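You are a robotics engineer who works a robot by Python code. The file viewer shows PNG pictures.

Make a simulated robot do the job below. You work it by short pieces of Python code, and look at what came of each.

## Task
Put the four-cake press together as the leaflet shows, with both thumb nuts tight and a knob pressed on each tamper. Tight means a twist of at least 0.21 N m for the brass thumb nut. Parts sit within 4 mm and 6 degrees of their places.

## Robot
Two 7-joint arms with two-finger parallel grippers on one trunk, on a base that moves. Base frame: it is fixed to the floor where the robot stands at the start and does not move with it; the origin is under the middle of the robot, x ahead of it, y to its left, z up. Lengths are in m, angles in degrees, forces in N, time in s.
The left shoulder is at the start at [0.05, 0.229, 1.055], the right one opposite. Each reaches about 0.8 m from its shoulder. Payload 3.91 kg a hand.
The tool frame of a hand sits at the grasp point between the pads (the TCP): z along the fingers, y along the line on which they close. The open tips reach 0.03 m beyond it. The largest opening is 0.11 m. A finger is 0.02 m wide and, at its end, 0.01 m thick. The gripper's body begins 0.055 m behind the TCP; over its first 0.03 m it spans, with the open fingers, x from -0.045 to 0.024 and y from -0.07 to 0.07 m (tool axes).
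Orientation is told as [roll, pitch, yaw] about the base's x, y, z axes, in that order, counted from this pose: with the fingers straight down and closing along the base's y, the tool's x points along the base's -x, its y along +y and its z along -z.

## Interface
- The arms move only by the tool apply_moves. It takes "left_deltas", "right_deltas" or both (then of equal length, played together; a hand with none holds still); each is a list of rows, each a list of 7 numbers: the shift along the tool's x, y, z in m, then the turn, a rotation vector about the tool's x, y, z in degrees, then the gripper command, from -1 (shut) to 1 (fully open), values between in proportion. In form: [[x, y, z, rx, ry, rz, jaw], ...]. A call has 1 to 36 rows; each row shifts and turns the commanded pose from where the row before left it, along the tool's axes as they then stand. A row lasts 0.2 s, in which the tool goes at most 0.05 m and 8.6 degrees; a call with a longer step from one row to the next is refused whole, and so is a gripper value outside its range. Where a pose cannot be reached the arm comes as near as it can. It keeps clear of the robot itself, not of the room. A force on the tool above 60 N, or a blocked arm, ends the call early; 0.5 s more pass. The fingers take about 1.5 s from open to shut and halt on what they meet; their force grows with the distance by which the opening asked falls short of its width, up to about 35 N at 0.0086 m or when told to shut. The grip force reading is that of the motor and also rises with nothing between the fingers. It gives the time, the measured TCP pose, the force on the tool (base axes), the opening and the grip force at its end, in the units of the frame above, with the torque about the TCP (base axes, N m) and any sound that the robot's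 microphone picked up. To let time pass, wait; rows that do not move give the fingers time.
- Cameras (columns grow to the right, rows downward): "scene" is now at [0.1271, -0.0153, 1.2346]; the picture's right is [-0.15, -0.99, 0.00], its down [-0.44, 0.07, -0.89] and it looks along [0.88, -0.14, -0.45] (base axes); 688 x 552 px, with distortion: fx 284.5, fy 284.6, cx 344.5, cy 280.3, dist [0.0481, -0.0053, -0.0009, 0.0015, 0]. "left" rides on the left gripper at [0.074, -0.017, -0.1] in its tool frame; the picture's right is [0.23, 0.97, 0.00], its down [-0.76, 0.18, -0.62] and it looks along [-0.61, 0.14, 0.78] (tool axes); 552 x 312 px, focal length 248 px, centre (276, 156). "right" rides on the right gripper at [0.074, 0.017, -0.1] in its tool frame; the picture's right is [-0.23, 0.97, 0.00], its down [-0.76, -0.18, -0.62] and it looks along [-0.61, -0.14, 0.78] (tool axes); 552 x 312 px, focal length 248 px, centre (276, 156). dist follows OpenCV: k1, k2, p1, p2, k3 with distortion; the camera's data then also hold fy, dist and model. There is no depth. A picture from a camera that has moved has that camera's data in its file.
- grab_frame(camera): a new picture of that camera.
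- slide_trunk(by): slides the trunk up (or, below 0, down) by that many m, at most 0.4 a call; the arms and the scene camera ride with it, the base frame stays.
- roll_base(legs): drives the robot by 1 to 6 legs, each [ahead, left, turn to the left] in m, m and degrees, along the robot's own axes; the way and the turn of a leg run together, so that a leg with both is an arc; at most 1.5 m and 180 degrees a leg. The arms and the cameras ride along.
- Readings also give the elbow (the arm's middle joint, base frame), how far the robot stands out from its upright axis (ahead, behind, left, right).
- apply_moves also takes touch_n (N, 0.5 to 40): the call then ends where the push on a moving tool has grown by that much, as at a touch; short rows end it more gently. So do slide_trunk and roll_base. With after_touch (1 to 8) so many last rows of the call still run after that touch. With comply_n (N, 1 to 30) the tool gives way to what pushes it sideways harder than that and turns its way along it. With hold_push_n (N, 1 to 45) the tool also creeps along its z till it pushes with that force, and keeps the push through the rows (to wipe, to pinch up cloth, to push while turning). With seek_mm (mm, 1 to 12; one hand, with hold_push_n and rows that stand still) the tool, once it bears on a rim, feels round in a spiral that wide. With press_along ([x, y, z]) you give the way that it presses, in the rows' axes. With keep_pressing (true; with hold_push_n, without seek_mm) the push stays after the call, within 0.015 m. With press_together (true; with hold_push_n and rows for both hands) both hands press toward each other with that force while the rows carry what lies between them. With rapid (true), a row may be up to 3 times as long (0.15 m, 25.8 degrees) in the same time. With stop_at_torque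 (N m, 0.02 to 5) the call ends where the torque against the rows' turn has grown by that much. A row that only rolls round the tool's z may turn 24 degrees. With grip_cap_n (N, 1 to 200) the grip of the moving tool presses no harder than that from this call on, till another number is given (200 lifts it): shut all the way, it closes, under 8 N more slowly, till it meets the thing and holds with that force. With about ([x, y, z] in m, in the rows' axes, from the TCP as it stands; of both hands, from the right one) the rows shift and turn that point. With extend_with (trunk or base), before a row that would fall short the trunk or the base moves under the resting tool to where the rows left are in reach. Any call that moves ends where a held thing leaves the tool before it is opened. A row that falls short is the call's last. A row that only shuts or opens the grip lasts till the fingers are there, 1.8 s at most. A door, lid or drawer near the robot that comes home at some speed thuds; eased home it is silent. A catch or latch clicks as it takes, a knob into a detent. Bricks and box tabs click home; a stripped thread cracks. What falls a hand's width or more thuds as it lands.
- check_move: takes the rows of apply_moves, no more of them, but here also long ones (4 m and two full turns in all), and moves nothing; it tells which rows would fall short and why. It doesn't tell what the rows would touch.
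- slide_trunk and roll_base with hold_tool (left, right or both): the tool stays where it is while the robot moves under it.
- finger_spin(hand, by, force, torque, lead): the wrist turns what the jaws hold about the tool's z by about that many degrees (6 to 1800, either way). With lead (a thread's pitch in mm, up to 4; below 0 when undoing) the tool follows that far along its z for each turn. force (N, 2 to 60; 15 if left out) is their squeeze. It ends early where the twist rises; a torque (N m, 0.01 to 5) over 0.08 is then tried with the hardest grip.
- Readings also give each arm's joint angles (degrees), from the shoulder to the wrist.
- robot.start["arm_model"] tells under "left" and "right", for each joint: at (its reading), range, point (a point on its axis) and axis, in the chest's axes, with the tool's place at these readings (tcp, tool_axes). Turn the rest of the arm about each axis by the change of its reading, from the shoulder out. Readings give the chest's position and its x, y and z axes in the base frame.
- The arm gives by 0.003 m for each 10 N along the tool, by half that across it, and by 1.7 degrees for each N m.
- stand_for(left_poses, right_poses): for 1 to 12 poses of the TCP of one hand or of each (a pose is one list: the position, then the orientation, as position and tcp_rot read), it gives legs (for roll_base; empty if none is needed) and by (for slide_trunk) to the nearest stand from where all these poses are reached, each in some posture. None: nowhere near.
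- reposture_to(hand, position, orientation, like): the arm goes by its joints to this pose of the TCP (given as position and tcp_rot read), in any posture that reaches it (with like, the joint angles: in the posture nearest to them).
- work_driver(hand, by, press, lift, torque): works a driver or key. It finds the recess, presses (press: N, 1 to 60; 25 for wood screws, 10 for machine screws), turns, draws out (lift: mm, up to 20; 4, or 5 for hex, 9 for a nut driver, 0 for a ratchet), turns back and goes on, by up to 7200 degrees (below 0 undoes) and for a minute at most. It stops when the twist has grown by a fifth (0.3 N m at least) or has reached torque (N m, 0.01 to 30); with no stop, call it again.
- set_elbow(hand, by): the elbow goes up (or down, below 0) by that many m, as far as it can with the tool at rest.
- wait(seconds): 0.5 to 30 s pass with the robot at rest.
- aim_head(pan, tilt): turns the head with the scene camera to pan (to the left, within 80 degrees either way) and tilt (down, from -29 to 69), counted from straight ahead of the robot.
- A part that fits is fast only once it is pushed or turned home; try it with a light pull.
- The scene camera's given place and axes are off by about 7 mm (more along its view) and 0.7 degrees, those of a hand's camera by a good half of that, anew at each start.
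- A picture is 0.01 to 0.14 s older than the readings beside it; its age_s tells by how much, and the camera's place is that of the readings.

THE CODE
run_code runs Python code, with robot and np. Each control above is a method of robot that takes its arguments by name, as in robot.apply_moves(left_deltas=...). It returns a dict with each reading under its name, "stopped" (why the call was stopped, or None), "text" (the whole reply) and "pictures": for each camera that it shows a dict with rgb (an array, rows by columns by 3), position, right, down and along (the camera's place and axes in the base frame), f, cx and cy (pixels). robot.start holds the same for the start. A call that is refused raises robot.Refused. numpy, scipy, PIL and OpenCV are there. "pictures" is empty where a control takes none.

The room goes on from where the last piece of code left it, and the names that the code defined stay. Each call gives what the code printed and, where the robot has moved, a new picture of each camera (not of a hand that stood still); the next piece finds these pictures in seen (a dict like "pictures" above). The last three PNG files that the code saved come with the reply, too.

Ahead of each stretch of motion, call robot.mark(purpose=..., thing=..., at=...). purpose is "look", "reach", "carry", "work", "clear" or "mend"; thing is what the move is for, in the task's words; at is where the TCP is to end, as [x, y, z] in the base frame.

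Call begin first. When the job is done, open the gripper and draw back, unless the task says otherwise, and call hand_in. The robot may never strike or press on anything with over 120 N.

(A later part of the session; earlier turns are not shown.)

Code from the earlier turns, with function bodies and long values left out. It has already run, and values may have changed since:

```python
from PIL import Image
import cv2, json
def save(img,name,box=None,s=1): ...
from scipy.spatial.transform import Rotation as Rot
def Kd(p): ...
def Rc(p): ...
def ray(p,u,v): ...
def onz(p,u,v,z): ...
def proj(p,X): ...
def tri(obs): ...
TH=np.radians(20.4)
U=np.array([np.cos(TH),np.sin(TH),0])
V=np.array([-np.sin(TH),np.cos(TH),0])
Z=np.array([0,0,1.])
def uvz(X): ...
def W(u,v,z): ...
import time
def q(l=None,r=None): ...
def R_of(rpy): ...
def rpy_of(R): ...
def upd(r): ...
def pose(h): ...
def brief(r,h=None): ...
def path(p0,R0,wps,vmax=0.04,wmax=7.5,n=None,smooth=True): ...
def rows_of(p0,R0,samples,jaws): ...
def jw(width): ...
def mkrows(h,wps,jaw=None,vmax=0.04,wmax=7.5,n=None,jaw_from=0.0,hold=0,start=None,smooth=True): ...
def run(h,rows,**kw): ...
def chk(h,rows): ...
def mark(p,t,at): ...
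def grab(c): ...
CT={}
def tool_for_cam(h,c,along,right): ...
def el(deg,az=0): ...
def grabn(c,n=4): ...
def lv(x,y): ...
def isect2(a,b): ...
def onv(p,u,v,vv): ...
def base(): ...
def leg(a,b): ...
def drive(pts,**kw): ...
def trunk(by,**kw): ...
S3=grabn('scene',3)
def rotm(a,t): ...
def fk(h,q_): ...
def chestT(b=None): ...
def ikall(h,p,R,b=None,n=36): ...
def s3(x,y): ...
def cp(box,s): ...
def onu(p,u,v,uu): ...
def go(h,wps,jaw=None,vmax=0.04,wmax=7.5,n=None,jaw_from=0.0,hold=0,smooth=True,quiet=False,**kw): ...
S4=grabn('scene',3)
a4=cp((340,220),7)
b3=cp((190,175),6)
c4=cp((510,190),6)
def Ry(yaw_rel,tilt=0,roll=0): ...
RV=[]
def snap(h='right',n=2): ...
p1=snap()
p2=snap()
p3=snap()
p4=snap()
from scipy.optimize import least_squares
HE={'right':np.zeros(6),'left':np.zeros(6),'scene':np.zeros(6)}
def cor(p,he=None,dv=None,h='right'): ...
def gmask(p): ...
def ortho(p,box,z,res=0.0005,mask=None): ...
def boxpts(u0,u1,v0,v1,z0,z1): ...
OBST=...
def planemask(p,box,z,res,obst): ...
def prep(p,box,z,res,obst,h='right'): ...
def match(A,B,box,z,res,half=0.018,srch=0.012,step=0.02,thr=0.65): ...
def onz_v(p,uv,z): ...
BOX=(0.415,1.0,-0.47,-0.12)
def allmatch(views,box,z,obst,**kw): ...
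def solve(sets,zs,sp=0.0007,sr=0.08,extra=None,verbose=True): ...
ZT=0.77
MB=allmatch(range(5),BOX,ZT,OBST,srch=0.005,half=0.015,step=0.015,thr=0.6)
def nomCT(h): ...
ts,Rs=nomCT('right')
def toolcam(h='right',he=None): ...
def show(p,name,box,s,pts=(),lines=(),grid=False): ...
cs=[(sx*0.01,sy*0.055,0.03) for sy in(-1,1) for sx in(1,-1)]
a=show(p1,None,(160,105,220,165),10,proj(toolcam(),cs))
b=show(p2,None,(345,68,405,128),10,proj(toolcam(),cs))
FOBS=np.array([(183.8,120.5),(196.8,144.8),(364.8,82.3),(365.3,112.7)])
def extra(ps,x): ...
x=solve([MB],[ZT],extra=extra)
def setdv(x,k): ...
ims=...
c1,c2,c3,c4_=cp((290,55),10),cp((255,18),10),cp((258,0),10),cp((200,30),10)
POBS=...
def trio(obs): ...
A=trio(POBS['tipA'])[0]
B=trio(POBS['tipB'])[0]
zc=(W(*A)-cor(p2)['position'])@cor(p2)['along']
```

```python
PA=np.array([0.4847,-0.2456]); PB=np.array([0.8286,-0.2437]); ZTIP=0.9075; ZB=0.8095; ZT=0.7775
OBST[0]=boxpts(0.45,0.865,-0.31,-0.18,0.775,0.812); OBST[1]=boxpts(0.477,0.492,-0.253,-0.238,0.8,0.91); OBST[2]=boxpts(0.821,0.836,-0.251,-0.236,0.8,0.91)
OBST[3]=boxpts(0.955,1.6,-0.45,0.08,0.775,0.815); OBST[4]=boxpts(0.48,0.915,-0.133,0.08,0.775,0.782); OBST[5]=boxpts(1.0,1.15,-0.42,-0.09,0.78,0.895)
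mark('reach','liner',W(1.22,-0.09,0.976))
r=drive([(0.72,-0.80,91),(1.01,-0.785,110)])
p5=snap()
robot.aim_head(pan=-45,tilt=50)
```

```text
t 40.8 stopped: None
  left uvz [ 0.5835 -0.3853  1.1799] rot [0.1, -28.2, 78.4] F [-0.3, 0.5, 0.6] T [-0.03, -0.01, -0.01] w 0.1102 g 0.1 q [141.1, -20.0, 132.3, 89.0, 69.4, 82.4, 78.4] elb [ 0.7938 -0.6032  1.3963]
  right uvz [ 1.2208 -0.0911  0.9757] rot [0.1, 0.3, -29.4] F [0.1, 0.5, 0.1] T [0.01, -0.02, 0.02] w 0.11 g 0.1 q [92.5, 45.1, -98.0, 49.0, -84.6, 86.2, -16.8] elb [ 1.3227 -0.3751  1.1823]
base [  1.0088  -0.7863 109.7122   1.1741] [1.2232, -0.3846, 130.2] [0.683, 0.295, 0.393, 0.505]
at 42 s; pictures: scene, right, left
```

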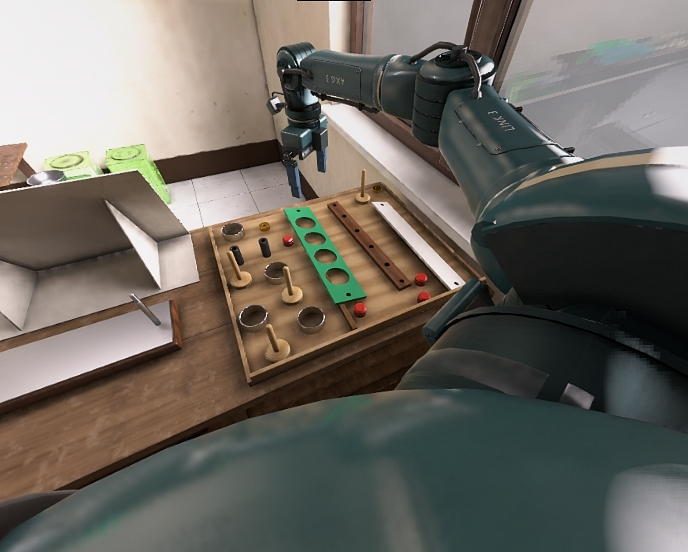

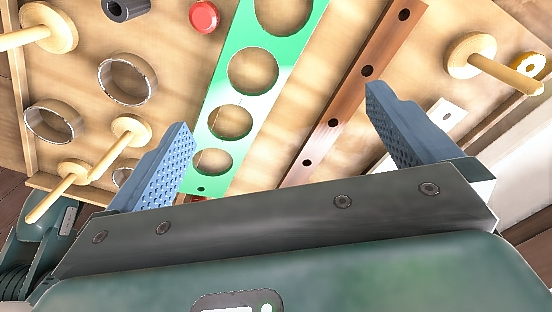

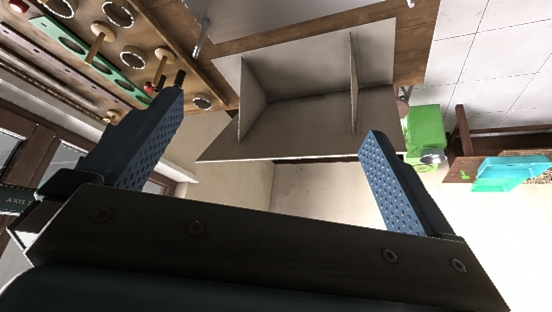

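```python
S5=grabn('scene',4)
save(S5,'a.png',(200,160,500,395),5)
save(p5,'b.png',(0,0,552,230),3)
TB=(0.95,1.62,-0.47,0.10)
save(np.hstack([ortho(S5,TB,0.78,0.001),ortho(cor(p5),TB,0.795,0.001)]),'c.png',None,1.3)
```

```text
at 42 s; pictures: a.png, b.png, c.png
```

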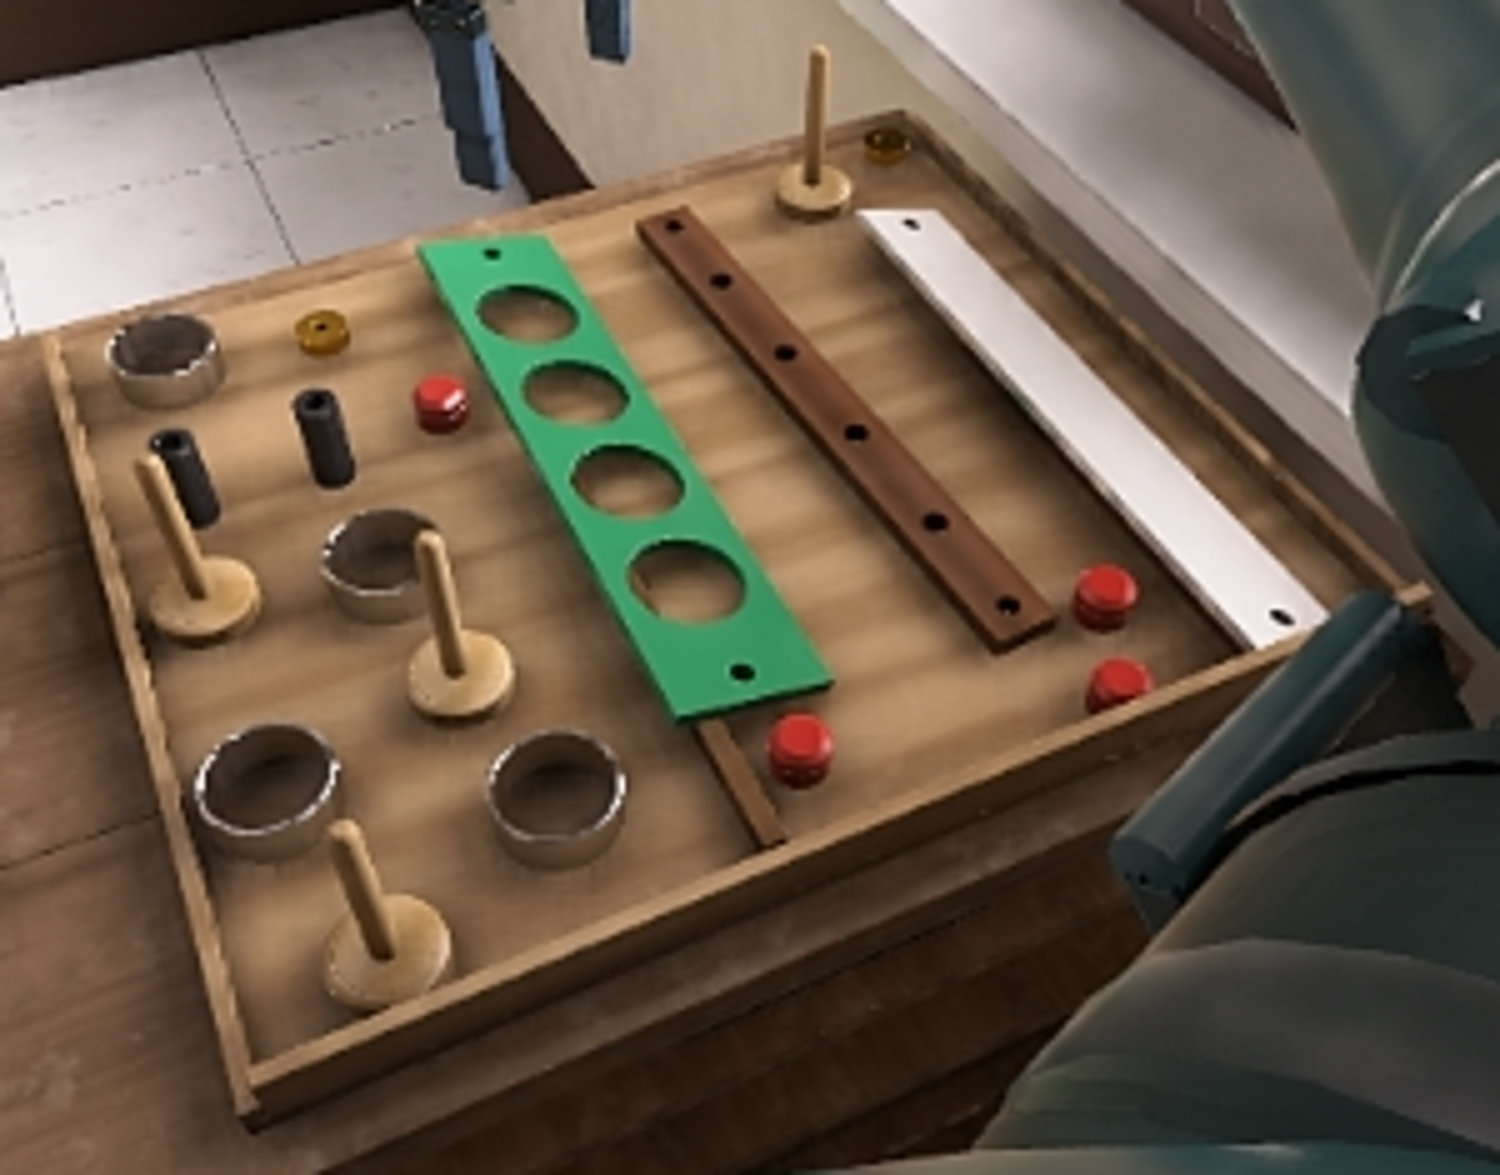

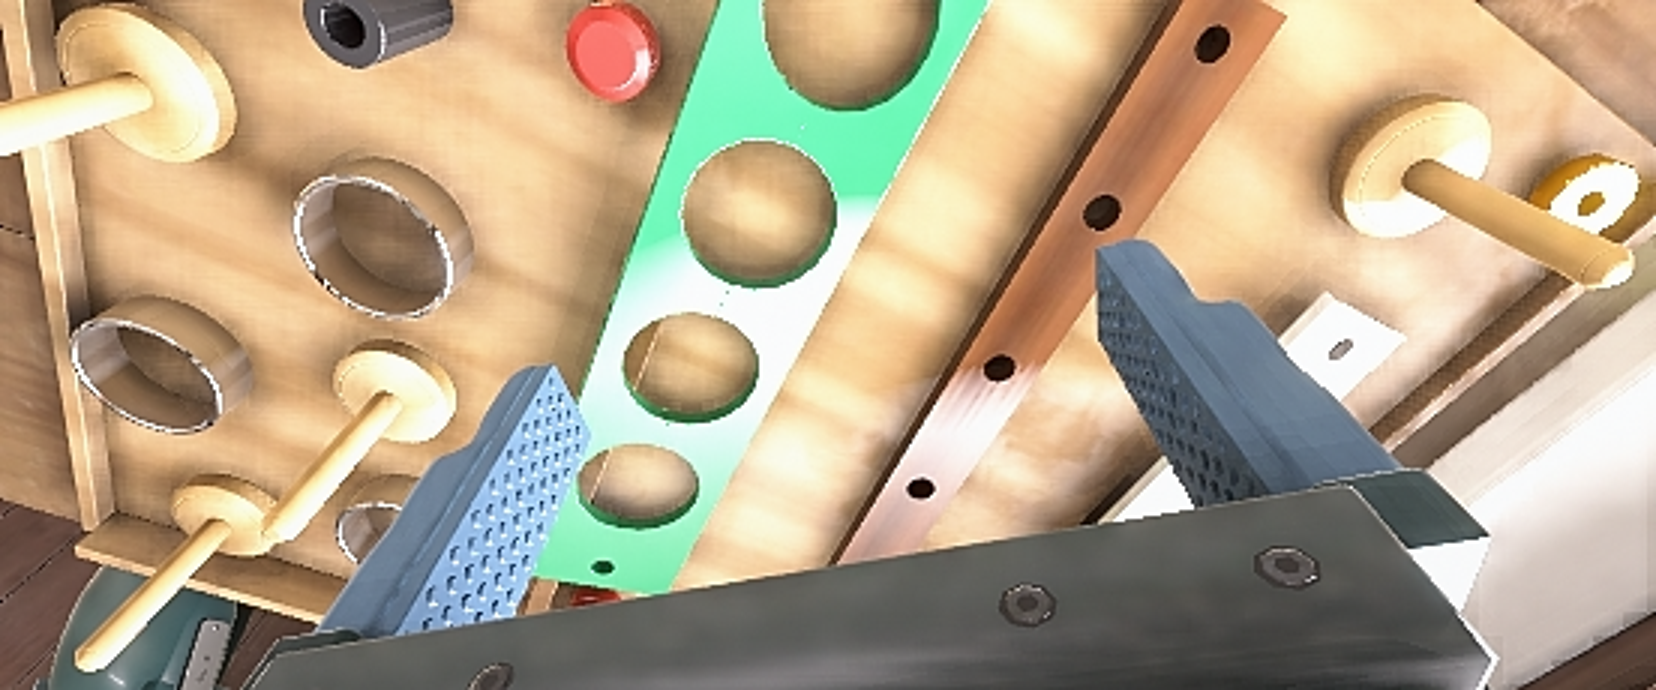

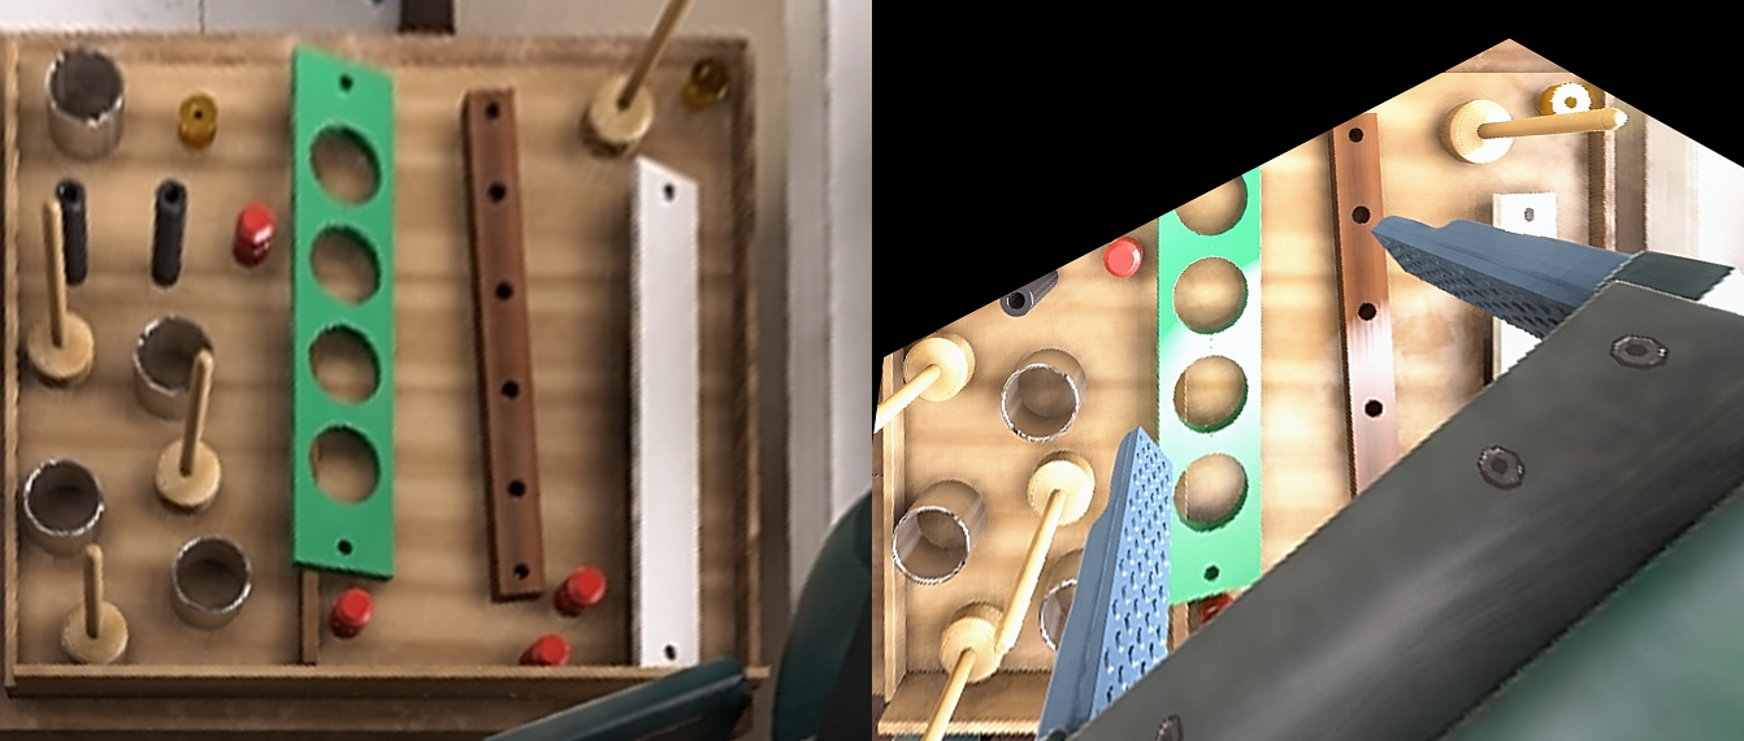

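```python
mark('reach','liner',W(1.46,-0.24,0.955))
r=go('right',[(W(1.405,-0.112,0.965),Ry(-75))]); p6=snap()
r=go('right',[(W(1.46,-0.245,0.955),Ry(-90))]); p7=snap()
save(p6,'a.png',(0,0,552,230),3); save(p7,'b.png',(0,0,552,230),3)
```

```text
t 44.0 stopped: None
  right uvz [ 1.4066 -0.1116  0.9651] rot [-0.1, 0.1, -54.5] F [0.4, -0.9, -0.9] T [-0.02, -0.01, -0.02] w 0.11 g 0.0 q [90.6, 59.3, -96.9, 40.2, -84.8, 86.0, -14.5] elb [ 1.3888 -0.411   1.174 ]
  > right joints allow a turn about the tool's z of: [180.0, -150.0]
t 45.5 stopped: None
  right uvz [ 1.4583 -0.2447  0.9558] rot [0.3, 0.2, -69.8] F [-0.1, -0.3, -1.0] T [0.0, 0.01, 0.02] w 0.11 g 0.1 q [90.3, 90.7, -95.7, 81.8, -89.6, 84.6, 11.0] elb [ 1.4952 -0.5419  1.1707]
  > right joints allow a turn about the tool's z of: [160.0, -180.0]
at 45 s; pictures: scene, right, a.png, b.png
```

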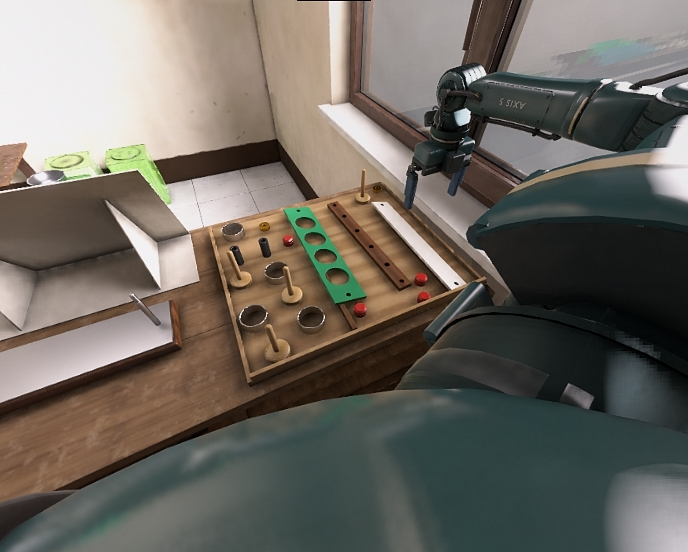

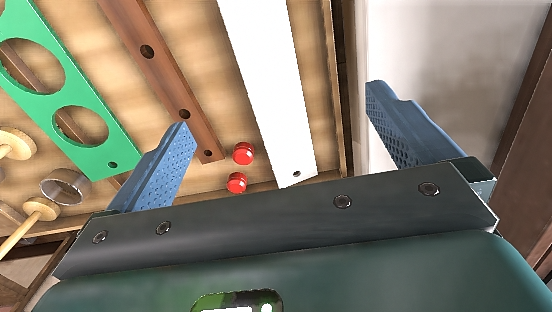

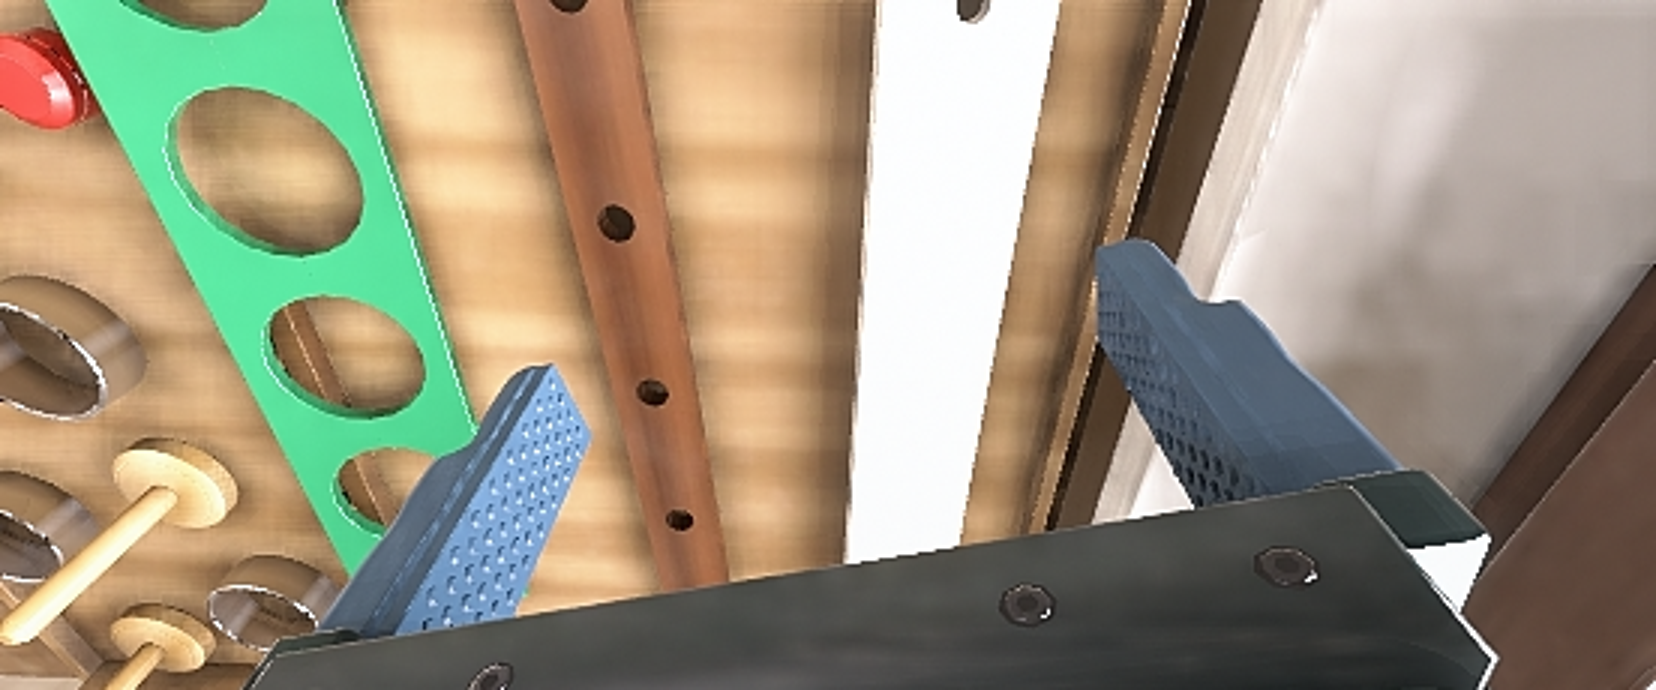

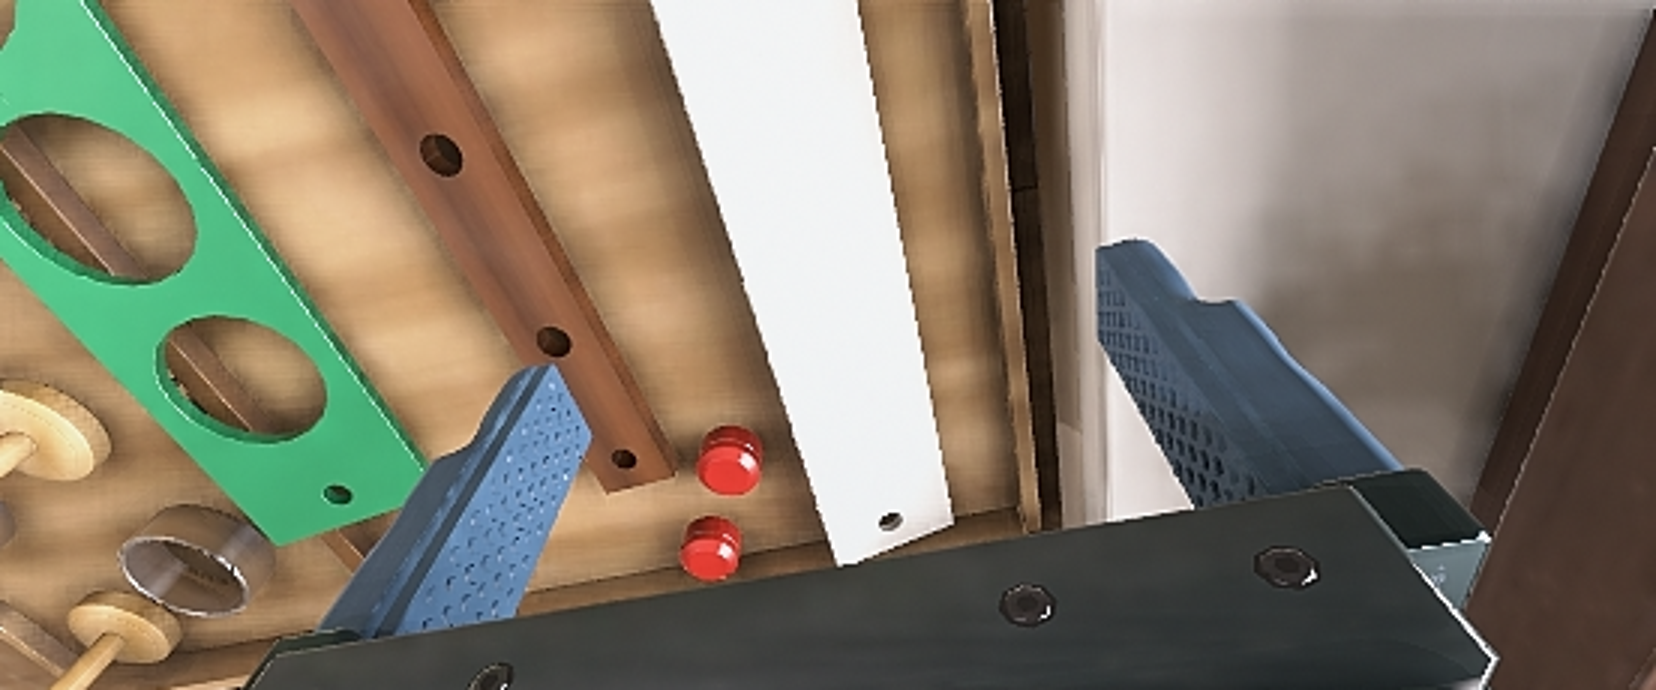

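```python
def blob(p,uv,rad,dark=True,ch=None,frac=0.5):
    g=p['rgb'].astype(np.float32); g=g.sum(2)/3 if ch is None else g[...,ch]
    s=6; x0,y0=int(uv[0]-rad-2),int(uv[1]-rad-2); n=int(2*rad+5)
    sub=cv2.resize(cv2.getRectSubPix(g,(n,n),(x0+(n-1)/2,y0+(n-1)/2)),None,fx=s,fy=s,interpolation=cv2.INTER_CUBIC)
    yy,xx=np.mgrid[:n*s,:n*s]; X=x0+(xx+.5)/s-.5; Y=y0+(yy+.5)/s-.5; rr=np.hypot(X-uv[0],Y-uv[1])
    if not dark: sub=-sub
    bg=np.median(sub[(rr>rad*0.8)&(rr<rad)]); fg=np.percentile(sub[rr<rad*0.45],40)
    m=((sub<bg+(fg-bg)*frac)&(rr<rad)).astype(np.uint8)
    cn=max(cv2.findContours(m,cv2.RETR_EXTERNAL,cv2.CHAIN_APPROX_NONE)[0],key=cv2.contourArea)
    m[:]=0; cv2.fillConvexPoly(m,cv2.convexHull(cn),1)
    return float(X[m>0].mean()),float(Y[m>0].mean())
f3=cp((0,0),3); f5=cp((200,160),5); f25=cp((0,0),2.5)
SV=[S3,S4,S5]
def vw(k): return RV[k[1]] if k[0]=='r' else SV[k[1]]
TR={}
def add(name,key,uv,rad=None,sig=None,**kw):
    if rad: uv=blob(vw(key),uv,rad,**kw)
    TR.setdefault(name,{})[key]=(tuple(uv),sig or (0.35 if rad else 0.6))
for k,o in POBS.items():
    for i,uv in o: add(k,('r',i),uv,sig=0.4 if 'tip' in k else 0.8)
r5,r6,r7,s5=('r',5),('r',6),('r',7),('s',2)
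for n_,k,xy,rad in (('bar0',r5,(1212,45),9),('bar1',r5,(1102,212),9),('bar2',r5,(999,367),8),('bar3',r5,(921,488),7),('bar2',r6,(616,223),9),('bar3',r6,(652,392),8),('bar4',r6,(679,520),7),('bar3',r7,(441,155),10),('bar4',r7,(553,341),8),('bar5',r7,(623,459),6),('g5',r5,(602,567),6),('g5',r7,(338,494),8)):
    add(n_,k,f3(*xy),rad,ch=1 if n_[0]=='g' else 0)
add('l0',r5,f3(1341,349),7,frac=0.3); add('l1',r7,f3(890,521),7,frac=0.3)
for n_,xy in (('bar0',(675,226)),('bar1',(721,281)),('bar2',(786,353)),('bar3',(856,432)),('bar4',(935,522)),('bar5',(1008,605)),('g0',(491,254)),('g5',(742,672)),('l0',(911,223)),('l1',(1280,616))):
    add(n_,s5,f5(*xy),3.6,ch=1 if n_[0]=='g' else 0)
for n_,xy in (('bar0',(364,334)),('bar1',(478,333)),('bar2',(611,332)),('bar3',(745,331)),('bar4',(878,329)),('bar5',(986,327)),('g0',(277,425)),('g5',(939,436))): add(n_,('s',0),s3(*xy))
for n_,xy in (('bar0',(880,107)),('bar1',(985,187)),('g0',(618,87))): add(n_,('s',1),c4(*xy))
for nm,A_,B_ in(('tipA',(199,122),(160,745)),('footA',(176,340),(262,918)),('tipB',(1343,115),(400,85)),('footB',(1196,335),(447,273))):
    add(nm,('s',1),a4(*A_),sig=0.8); add(nm,('s',0),b3(*B_),sig=0.8)
add('g5',('r',4),f25(1279,369),7,ch=1)
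# corners of the liner's and the green plate's top face
add('lc0hi',r5,f3(1328,293)); add('lc0lo',r5,f3(1406,336)); add('lc1hi',r7,f3(840,567)); add('lc1lo',r7,f3(953,523))
add('lc0hi',s5,f5(860,211)); add('lc0lo',s5,f5(938,209))
add('gc1hi',r7,f3(283,545)); add('gc1hi',s5,f5(677,715)); add('gc1lo',s5,f5(834,680)); add('gc1lo',r5,f3(670,591)); add('gc0hi',s5,f5(417,244)); add('gc0lo',s5,f5(549,234))
add('gc0hi',('s',1),c4(520,60)); add('gc0lo',('s',1),c4(668,82)); add('gc0hi',('s',0),s3(220,445)); add('gc0lo',('s',0),s3(268,406)); add('gc1hi',('s',0),s3(964,455)); add('gc1lo',('s',0),s3(975,422))
PT={}
from scipy.sparse import lil_matrix
def ba(sets=None,verbose=True):
    names=[n_ for n_,o in TR.items() if len(o)>=2]; nr,ns=len(RV),len(SV)
    X0=[uvz(tri([(cor(vw(k),h='right' if k[0]=='r' else 'scene'),*o[0]) for k,o in TR[n_].items()])[0]) for n_ in names]
    x0=np.r_[HE['right'],HE['scene'],ZT,np.concatenate([p.get('dv',np.zeros(6)) for p in RV+SV]),np.ravel(X0)]
    byv={}
    for j,n_ in enumerate(names):
        for k,o in TR[n_].items(): byv.setdefault(k,[]).append((j,o[0],o[1]))
    byv={k:(np.array([a[0] for a in v]),np.array([a[1] for a in v]),np.array([a[2] for a in v])) for k,v in byv.items()}
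    B_=np.array([U,V,Z])
    def f(x,det=False):
        dv=x[13:13+6*(nr+ns)].reshape(-1,6); X=x[13+6*(nr+ns):].reshape(-1,3)@B_
        ps={('r',i):cor(RV[i],x[:6],dv[i]) for i in range(nr)}; ps.update({('s',i):cor(SV[i],x[6:12],dv[nr+i],'scene') for i in range(ns)})
        res=[];D={}
        for k,(j,uv,sg) in byv.items():
            e=proj(ps[k],X[j])-uv; res.append((e/sg[:,None]).ravel()); D[k]=(j,e)
        if det: return D
        for (a,b),m in MB.items(): res.append(((onz_v(ps[('r',a)],m[:,:2],x[12])-onz_v(ps[('r',b)],m[:,2:],x[12]))[:,:2]/0.0005).ravel())
        res.append(extra(None,x))
        return np.r_[np.concatenate(res),x[:3]/0.004,x[3:6]/np.radians(0.4),x[6:9]/0.007,x[9:12]/np.radians(0.7),dv[:,:3].ravel()/0.0007,dv[:,3:].ravel()/np.radians(0.1)]
    s=least_squares(f,x0,loss='soft_l1',f_scale=1.5,x_scale=0.001,max_nfev=25); x=s.x
    sd=np.sqrt(np.diag(np.linalg.inv(s.jac.T@s.jac)))
    HE['right']=x[:6].copy(); HE['scene']=x[6:12].copy(); dv=x[13:13+6*(nr+ns)].reshape(-1,6)
    for p,d in zip(RV+SV,dv): p['dv']=d.copy()
    X=x[13+6*(nr+ns):].reshape(-1,3); SD=sd[13+6*(nr+ns):].reshape(-1,3)
    for n_,a in zip(names,X): PT[n_]=a
    if verbose:
        print('cost',s.cost,len(s.fun),'right',x[:3]*1000,np.degrees(x[3:6]),'scene',x[6:9]*1000,np.degrees(x[9:12]),'zt',x[12])
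        print(np.c_[dv[:,:3]*1000,np.degrees(dv[:,3:])].round(2))
        for n_,a,b in zip(names,X,SD): print(n_,a,(b*1000).round(1))
        for k,(j,e) in f(x,True).items():
            for a,b in zip(j,e):
                if np.abs(b).max()>0.9: print('  resid',k,names[a],b.round(1))
    return x
t0=time.time(); x=ba(); print(time.time()-t0)
```

```text
cost 78.14257115288846 994 right [ 2.6862  3.1224 -4.5498] [ 0.2627 -0.3941 -0.2324] scene [1.9684 0.6657 5.4785] [ 0.3591 -0.1139 -0.2874] zt 0.777463945156179
[[-0.09  0.04 -0.26  0.01  0.01 -0.02]
 [ 0.93 -0.01 -0.5  -0.06  0.   -0.03]
 [-0.04 -0.89  0.03  0.02 -0.03 -0.02]
 [-0.79 -0.1   0.76  0.09  0.06 -0.05]
 [ 0.36  1.37 -0.21 -0.07  0.11  0.06]
 [-0.56  0.29 -0.41  0.06  0.04 -0.02]
 [ 0.83 -0.26  0.09 -0.02 -0.04  0.03]
 [-0.31 -0.02  0.75 -0.04  0.05 -0.01]
 [-0.01 -0.09 -0.04 -0.03 -0.01 -0.03]
 [-0.19  0.11  0.22  0.04  0.04  0.03]
 [ 0.07 -0.1  -0.23 -0.04  0.01  0.01]]
tipA [ 0.4848 -0.2457  0.9073] [0.6 0.6 1.1]
tipB [ 0.8289 -0.2436  0.9074] [0.5 0.4 1. ]
footA [ 0.4845 -0.246   0.8098] [0.8 0.8 2.1]
footB [ 0.8281 -0.2436  0.81  ] [0.7 0.6 1.8]
bar0 [ 1.3201 -0.0028  0.7976] [1.  0.7 1.6]
bar1 [ 1.324  -0.0636  0.7974] [0.9 0.7 1.4]
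bar2 [ 1.3288 -0.1372  0.7971] [0.7 0.6 1.1]
bar3 [ 1.3337 -0.2111  0.7972] [0.6 0.6 0.9]
bar4 [ 1.3386 -0.2848  0.7972] [0.7 0.7 1. ]
bar5 [ 1.3425 -0.3456  0.7969] [0.8 0.9 1.1]
g5 [ 1.2102 -0.332   0.8012] [0.7 0.6 0.8]
l0 [ 1.4515 -0.0631  0.7982] [1.5 0.8 1.6]
l1 [ 1.451  -0.4069  0.7997] [0.8 1.1 1.2]
g0 [1.2097 0.0117 0.8011] [1.7 2.1 1.9]
lc0hi [ 1.4222 -0.0472  0.8034] [2.4 0.9 2.8]
lc0lo [ 1.48   -0.0471  0.7892] [2.3 1.  2.4]
gc1hi [ 1.1735 -0.3481  0.8088] [1.3 1.  1.2]
gc1lo [ 1.2505 -0.3461  0.7895] [1.  1.2 1.4]
gc0hi [1.1696 0.0267 0.8084] [2.3 2.6 2.2]
gc0lo [1.2523 0.0322 0.7897] [2.6 2.7 2.3]
  resid ('s', 2) gc1hi [1.  0.3]
10.216447830200195
at 45 s; pictures: none, as the robot has not moved
```

```python
from scipy.ndimage import map_coordinates, gaussian_filter1d
def edge_pts(p,X,T,sgn=None,rng_=3.0,feat=None,mask=None,minG=6):
    """X: 3D samples, T: tangents. returns idx, found pixels, normals"""
    a=proj(p,X); b=proj(p,X+0.001*T); t=b-a; t/=np.linalg.norm(t,axis=1)[:,None]; n=np.c_[-t[:,1],t[:,0]]
    g=feat(p['rgb'].astype(np.float32)) if feat else p['rgb'].astype(np.float32).mean(2)
    ss=np.arange(-rng_-1,rng_+1.01,0.1); idx=[];out=[]
    for i in range(len(X)):
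        if not(rng_+2<a[i,0]<g.shape[1]-rng_-3 and 2<a[i,1]<g.shape[0]-3): continue
        if mask is not None and mask[int(a[i,1]),int(a[i,0])]==0: continue
        pr=np.mean([map_coordinates(g,[a[i,1]+ss*n[i,1]+k*t[i,1],a[i,0]+ss*n[i,0]+k*t[i,0]],order=1,mode='nearest') for k in(-1,0,1)],0)
        d=gaussian_filter1d(pr,6,order=1)*10; d=np.abs(d) if sgn is None else d*sgn
        d[:10]=0;d[-10:]=0; j=d.argmax()
        if d[j]<minG or j<=10 or j>=len(ss)-11: continue
        idx.append(i); out.append(a[i]+ss[j]*n[i])
    idx=np.array(idx,int); return idx,np.array(out).reshape(-1,2),n[idx]
def plateR(yaw,roll,pitch=0): # x along the length, y across, z normal ; yaw from +u
    return rotm(Z,TH+np.radians(yaw))@rotm([0,1,0],np.radians(pitch))@rotm([1,0,0],np.radians(roll))
def lin_edges(x,n=40,L=0.18):
    c=W(*x[:3]); R=plateR(x[3],x[4],x[6]); s=np.linspace(-L,L,n)[:,None]
    return [c+s*R[:,0]+sg*x[5]/2*R[:,1] for sg in(1,-1)],np.tile(R[:,0],(n,1))
xl=np.array([1.4512,-0.235,0.7985,90,16,0.058,0])
views=[(cor(p5),gmask(p5)),(cor(p6),gmask(p6)),(cor(p7),gmask(p7)),(cor(S5,h='scene'),None)]
for it in range(3):
    E,T=lin_edges(xl); ob=[]
    for vi,(p,m) in enumerate(views):
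        for e in(0,1):
            if e==0 and vi in(0,1,3): continue
            i,uv,nn=edge_pts(p,E[e],T,mask=m,feat=lambda a:a[...,2],rng_=3 if it==0 else 2); ob.append((vi,e,i,uv,nn))
    def f(x):
        E,T=lin_edges(x); r=[((proj(views[vi][0],E[e][i])-uv)*nn).sum(1)/0.4 for vi,e,i,uv,nn in ob if len(i)]
        c=W(*x[:3]);R=plateR(x[3],x[4],x[6])
        for nm,X in (('l0',c+0.172*R[:,0]),('l1',c-0.172*R[:,0]),('lc0hi',c+0.188*R[:,0]+x[5]/2*R[:,1]),('lc0lo',c+0.188*R[:,0]-x[5]/2*R[:,1]),('lc1hi',c-0.188*R[:,0]+x[5]/2*R[:,1]),('lc1lo',c-0.188*R[:,0]-x[5]/2*R[:,1])):
            for k,o in TR[nm].items(): r.append((proj(cor(vw(k),h='right' if k[0]=='r' else 'scene'),X)[0]-o[0])/o[1]*2)
        return np.concatenate(r)
    s=least_squares(f,xl,loss='soft_l1',x_scale=[.001]*3+[1,1,.001,1]); xl=s.x; print(xl,s.cost,[len(o[2]) for o in ob])
E,T=lin_edges(xl,L=0.188)
ims=[show(p5,None,(355,90,475,180),7,lines=[proj(cor(p5),e) for e in E]),show(p6,None,(265,0,365,90),7,lines=[proj(cor(p6),e) for e in E])]
save(np.hstack(ims),'a.png')
ims=[show(p5,None,(355,90,475,180),7),show(p6,None,(265,0,365,90),7)]
save(np.hstack(ims),'b.png')
save(np.hstack([show(p7,None,(250,120,360,200),8,lines=[proj(cor(p7),e) for e in E]),show(p7,None,(30,110,150,190),8)]),'c.png')
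```

```text
[ 1.4503 -0.2352  0.7991 90.1157 15.3739  0.0601  0.097 ] 25.45037245115212 [3, 25, 24, 23, 39]
[ 1.4503 -0.2352  0.7991 90.1264 15.3905  0.0601  0.0865] 25.464158278497415 [3, 25, 24, 24, 39]
[ 1.4503 -0.2352  0.7991 90.1279 15.3953  0.0601  0.085 ] 25.165342449224525 [3, 25, 24, 24, 39]
at 45 s; pictures: a.png, b.png, c.png
```

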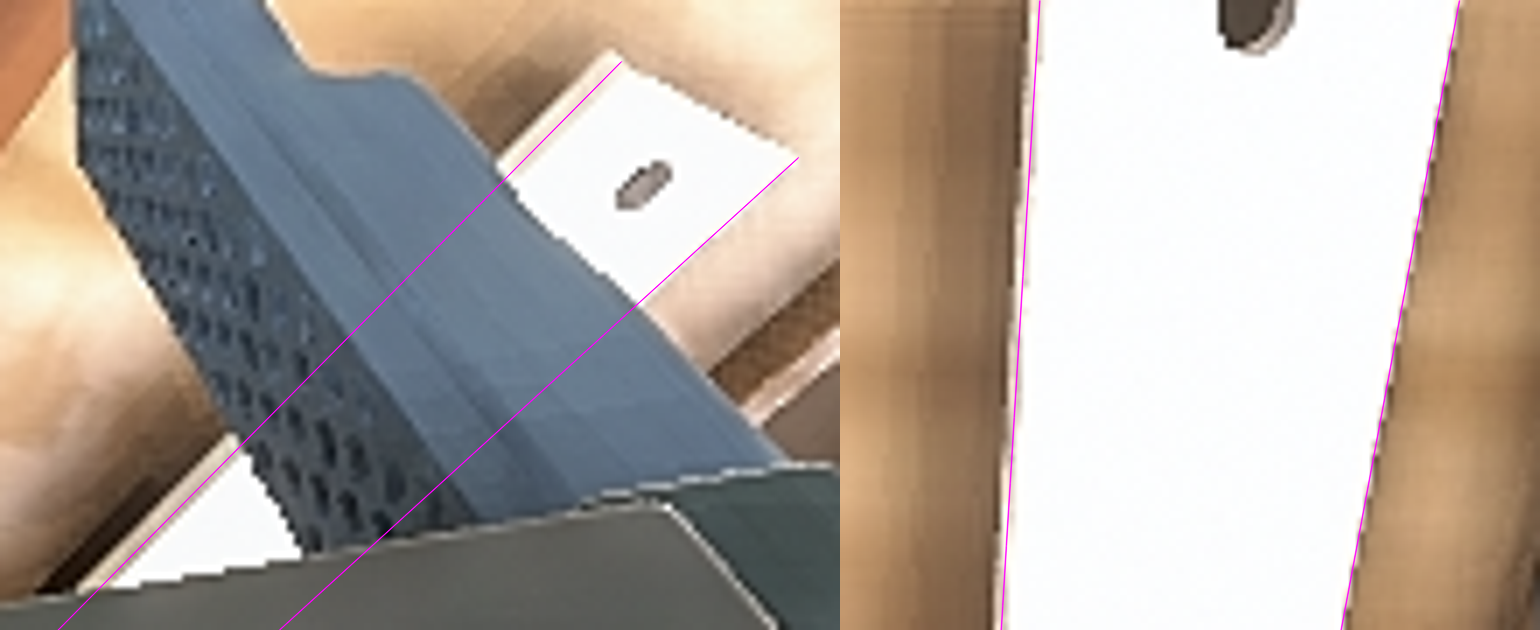

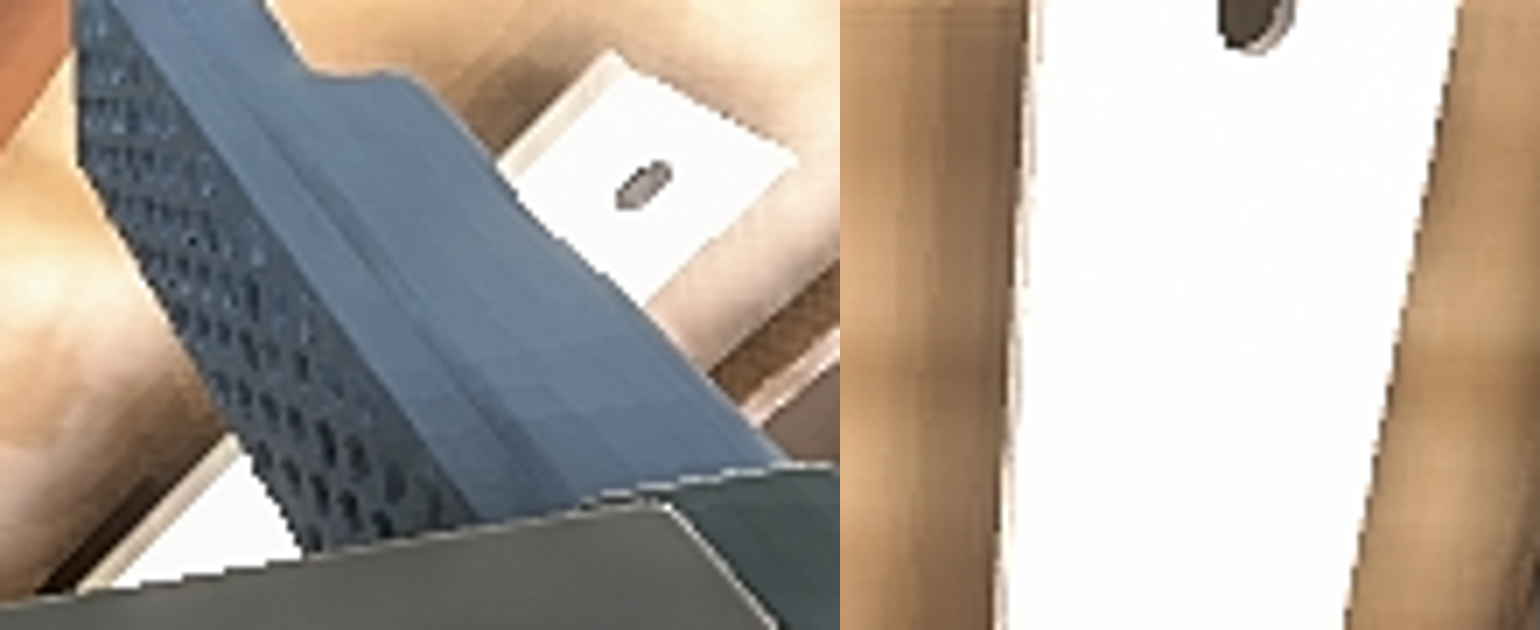

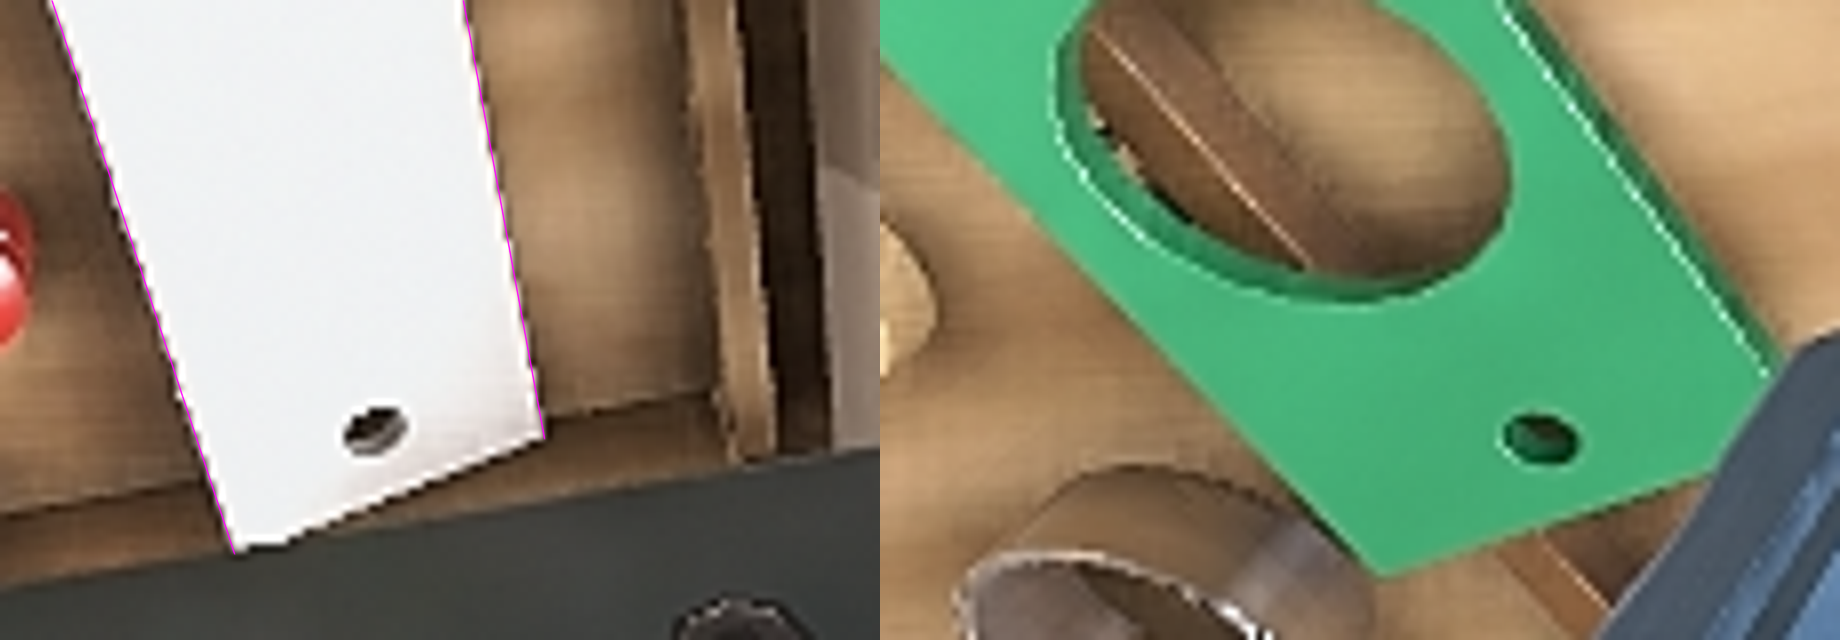

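```python
ZF=0.787
mark('reach','liner',W(1.4495,-0.2352,0.8193))
RG=Ry(-90+0.1,roll=3)
r=go('right',[(W(1.4495,-0.2352,0.838),RG)],jaw=jw(0.069),vmax=0.025); p8=snap()
E,T=lin_edges(xl,L=0.188)
show(p8,'a.png',(100,0,460,220),4,lines=[proj(cor(p8),e[:28]) for e in E])
def tcpc(p,h='right'):
    """TCP pose implied by a picture's (corrected) camera pose"""
    pc=cor(p,h=h); tc=toolcam(h); R=Rc(pc)@Rc(tc).T; return pc['position']-R@tc['position'],R
print(uvz(tcpc(p8)[0]),rpy_of(tcpc(p8)[1]))
```

```text
t 47.1 stopped: None
  right uvz [ 1.4505 -0.2365  0.8361] rot [-2.7, -0.3, -69.2] F [0.0, 1.0, 0.4] T [0.01, -0.03, 0.0] w 0.0683 g 0.0 q [76.0, 82.7, -103.0, 72.2, -79.8, 63.7, 6.0] elb [ 1.4748 -0.5075  1.1548]
  > right joints allow a turn about the tool's z of: [160.0, -170.0]
[ 1.4509 -0.237   0.8354] [ -2.8322  -0.068  -69.185 ]
at 47 s; pictures: scene, right, a.png
```

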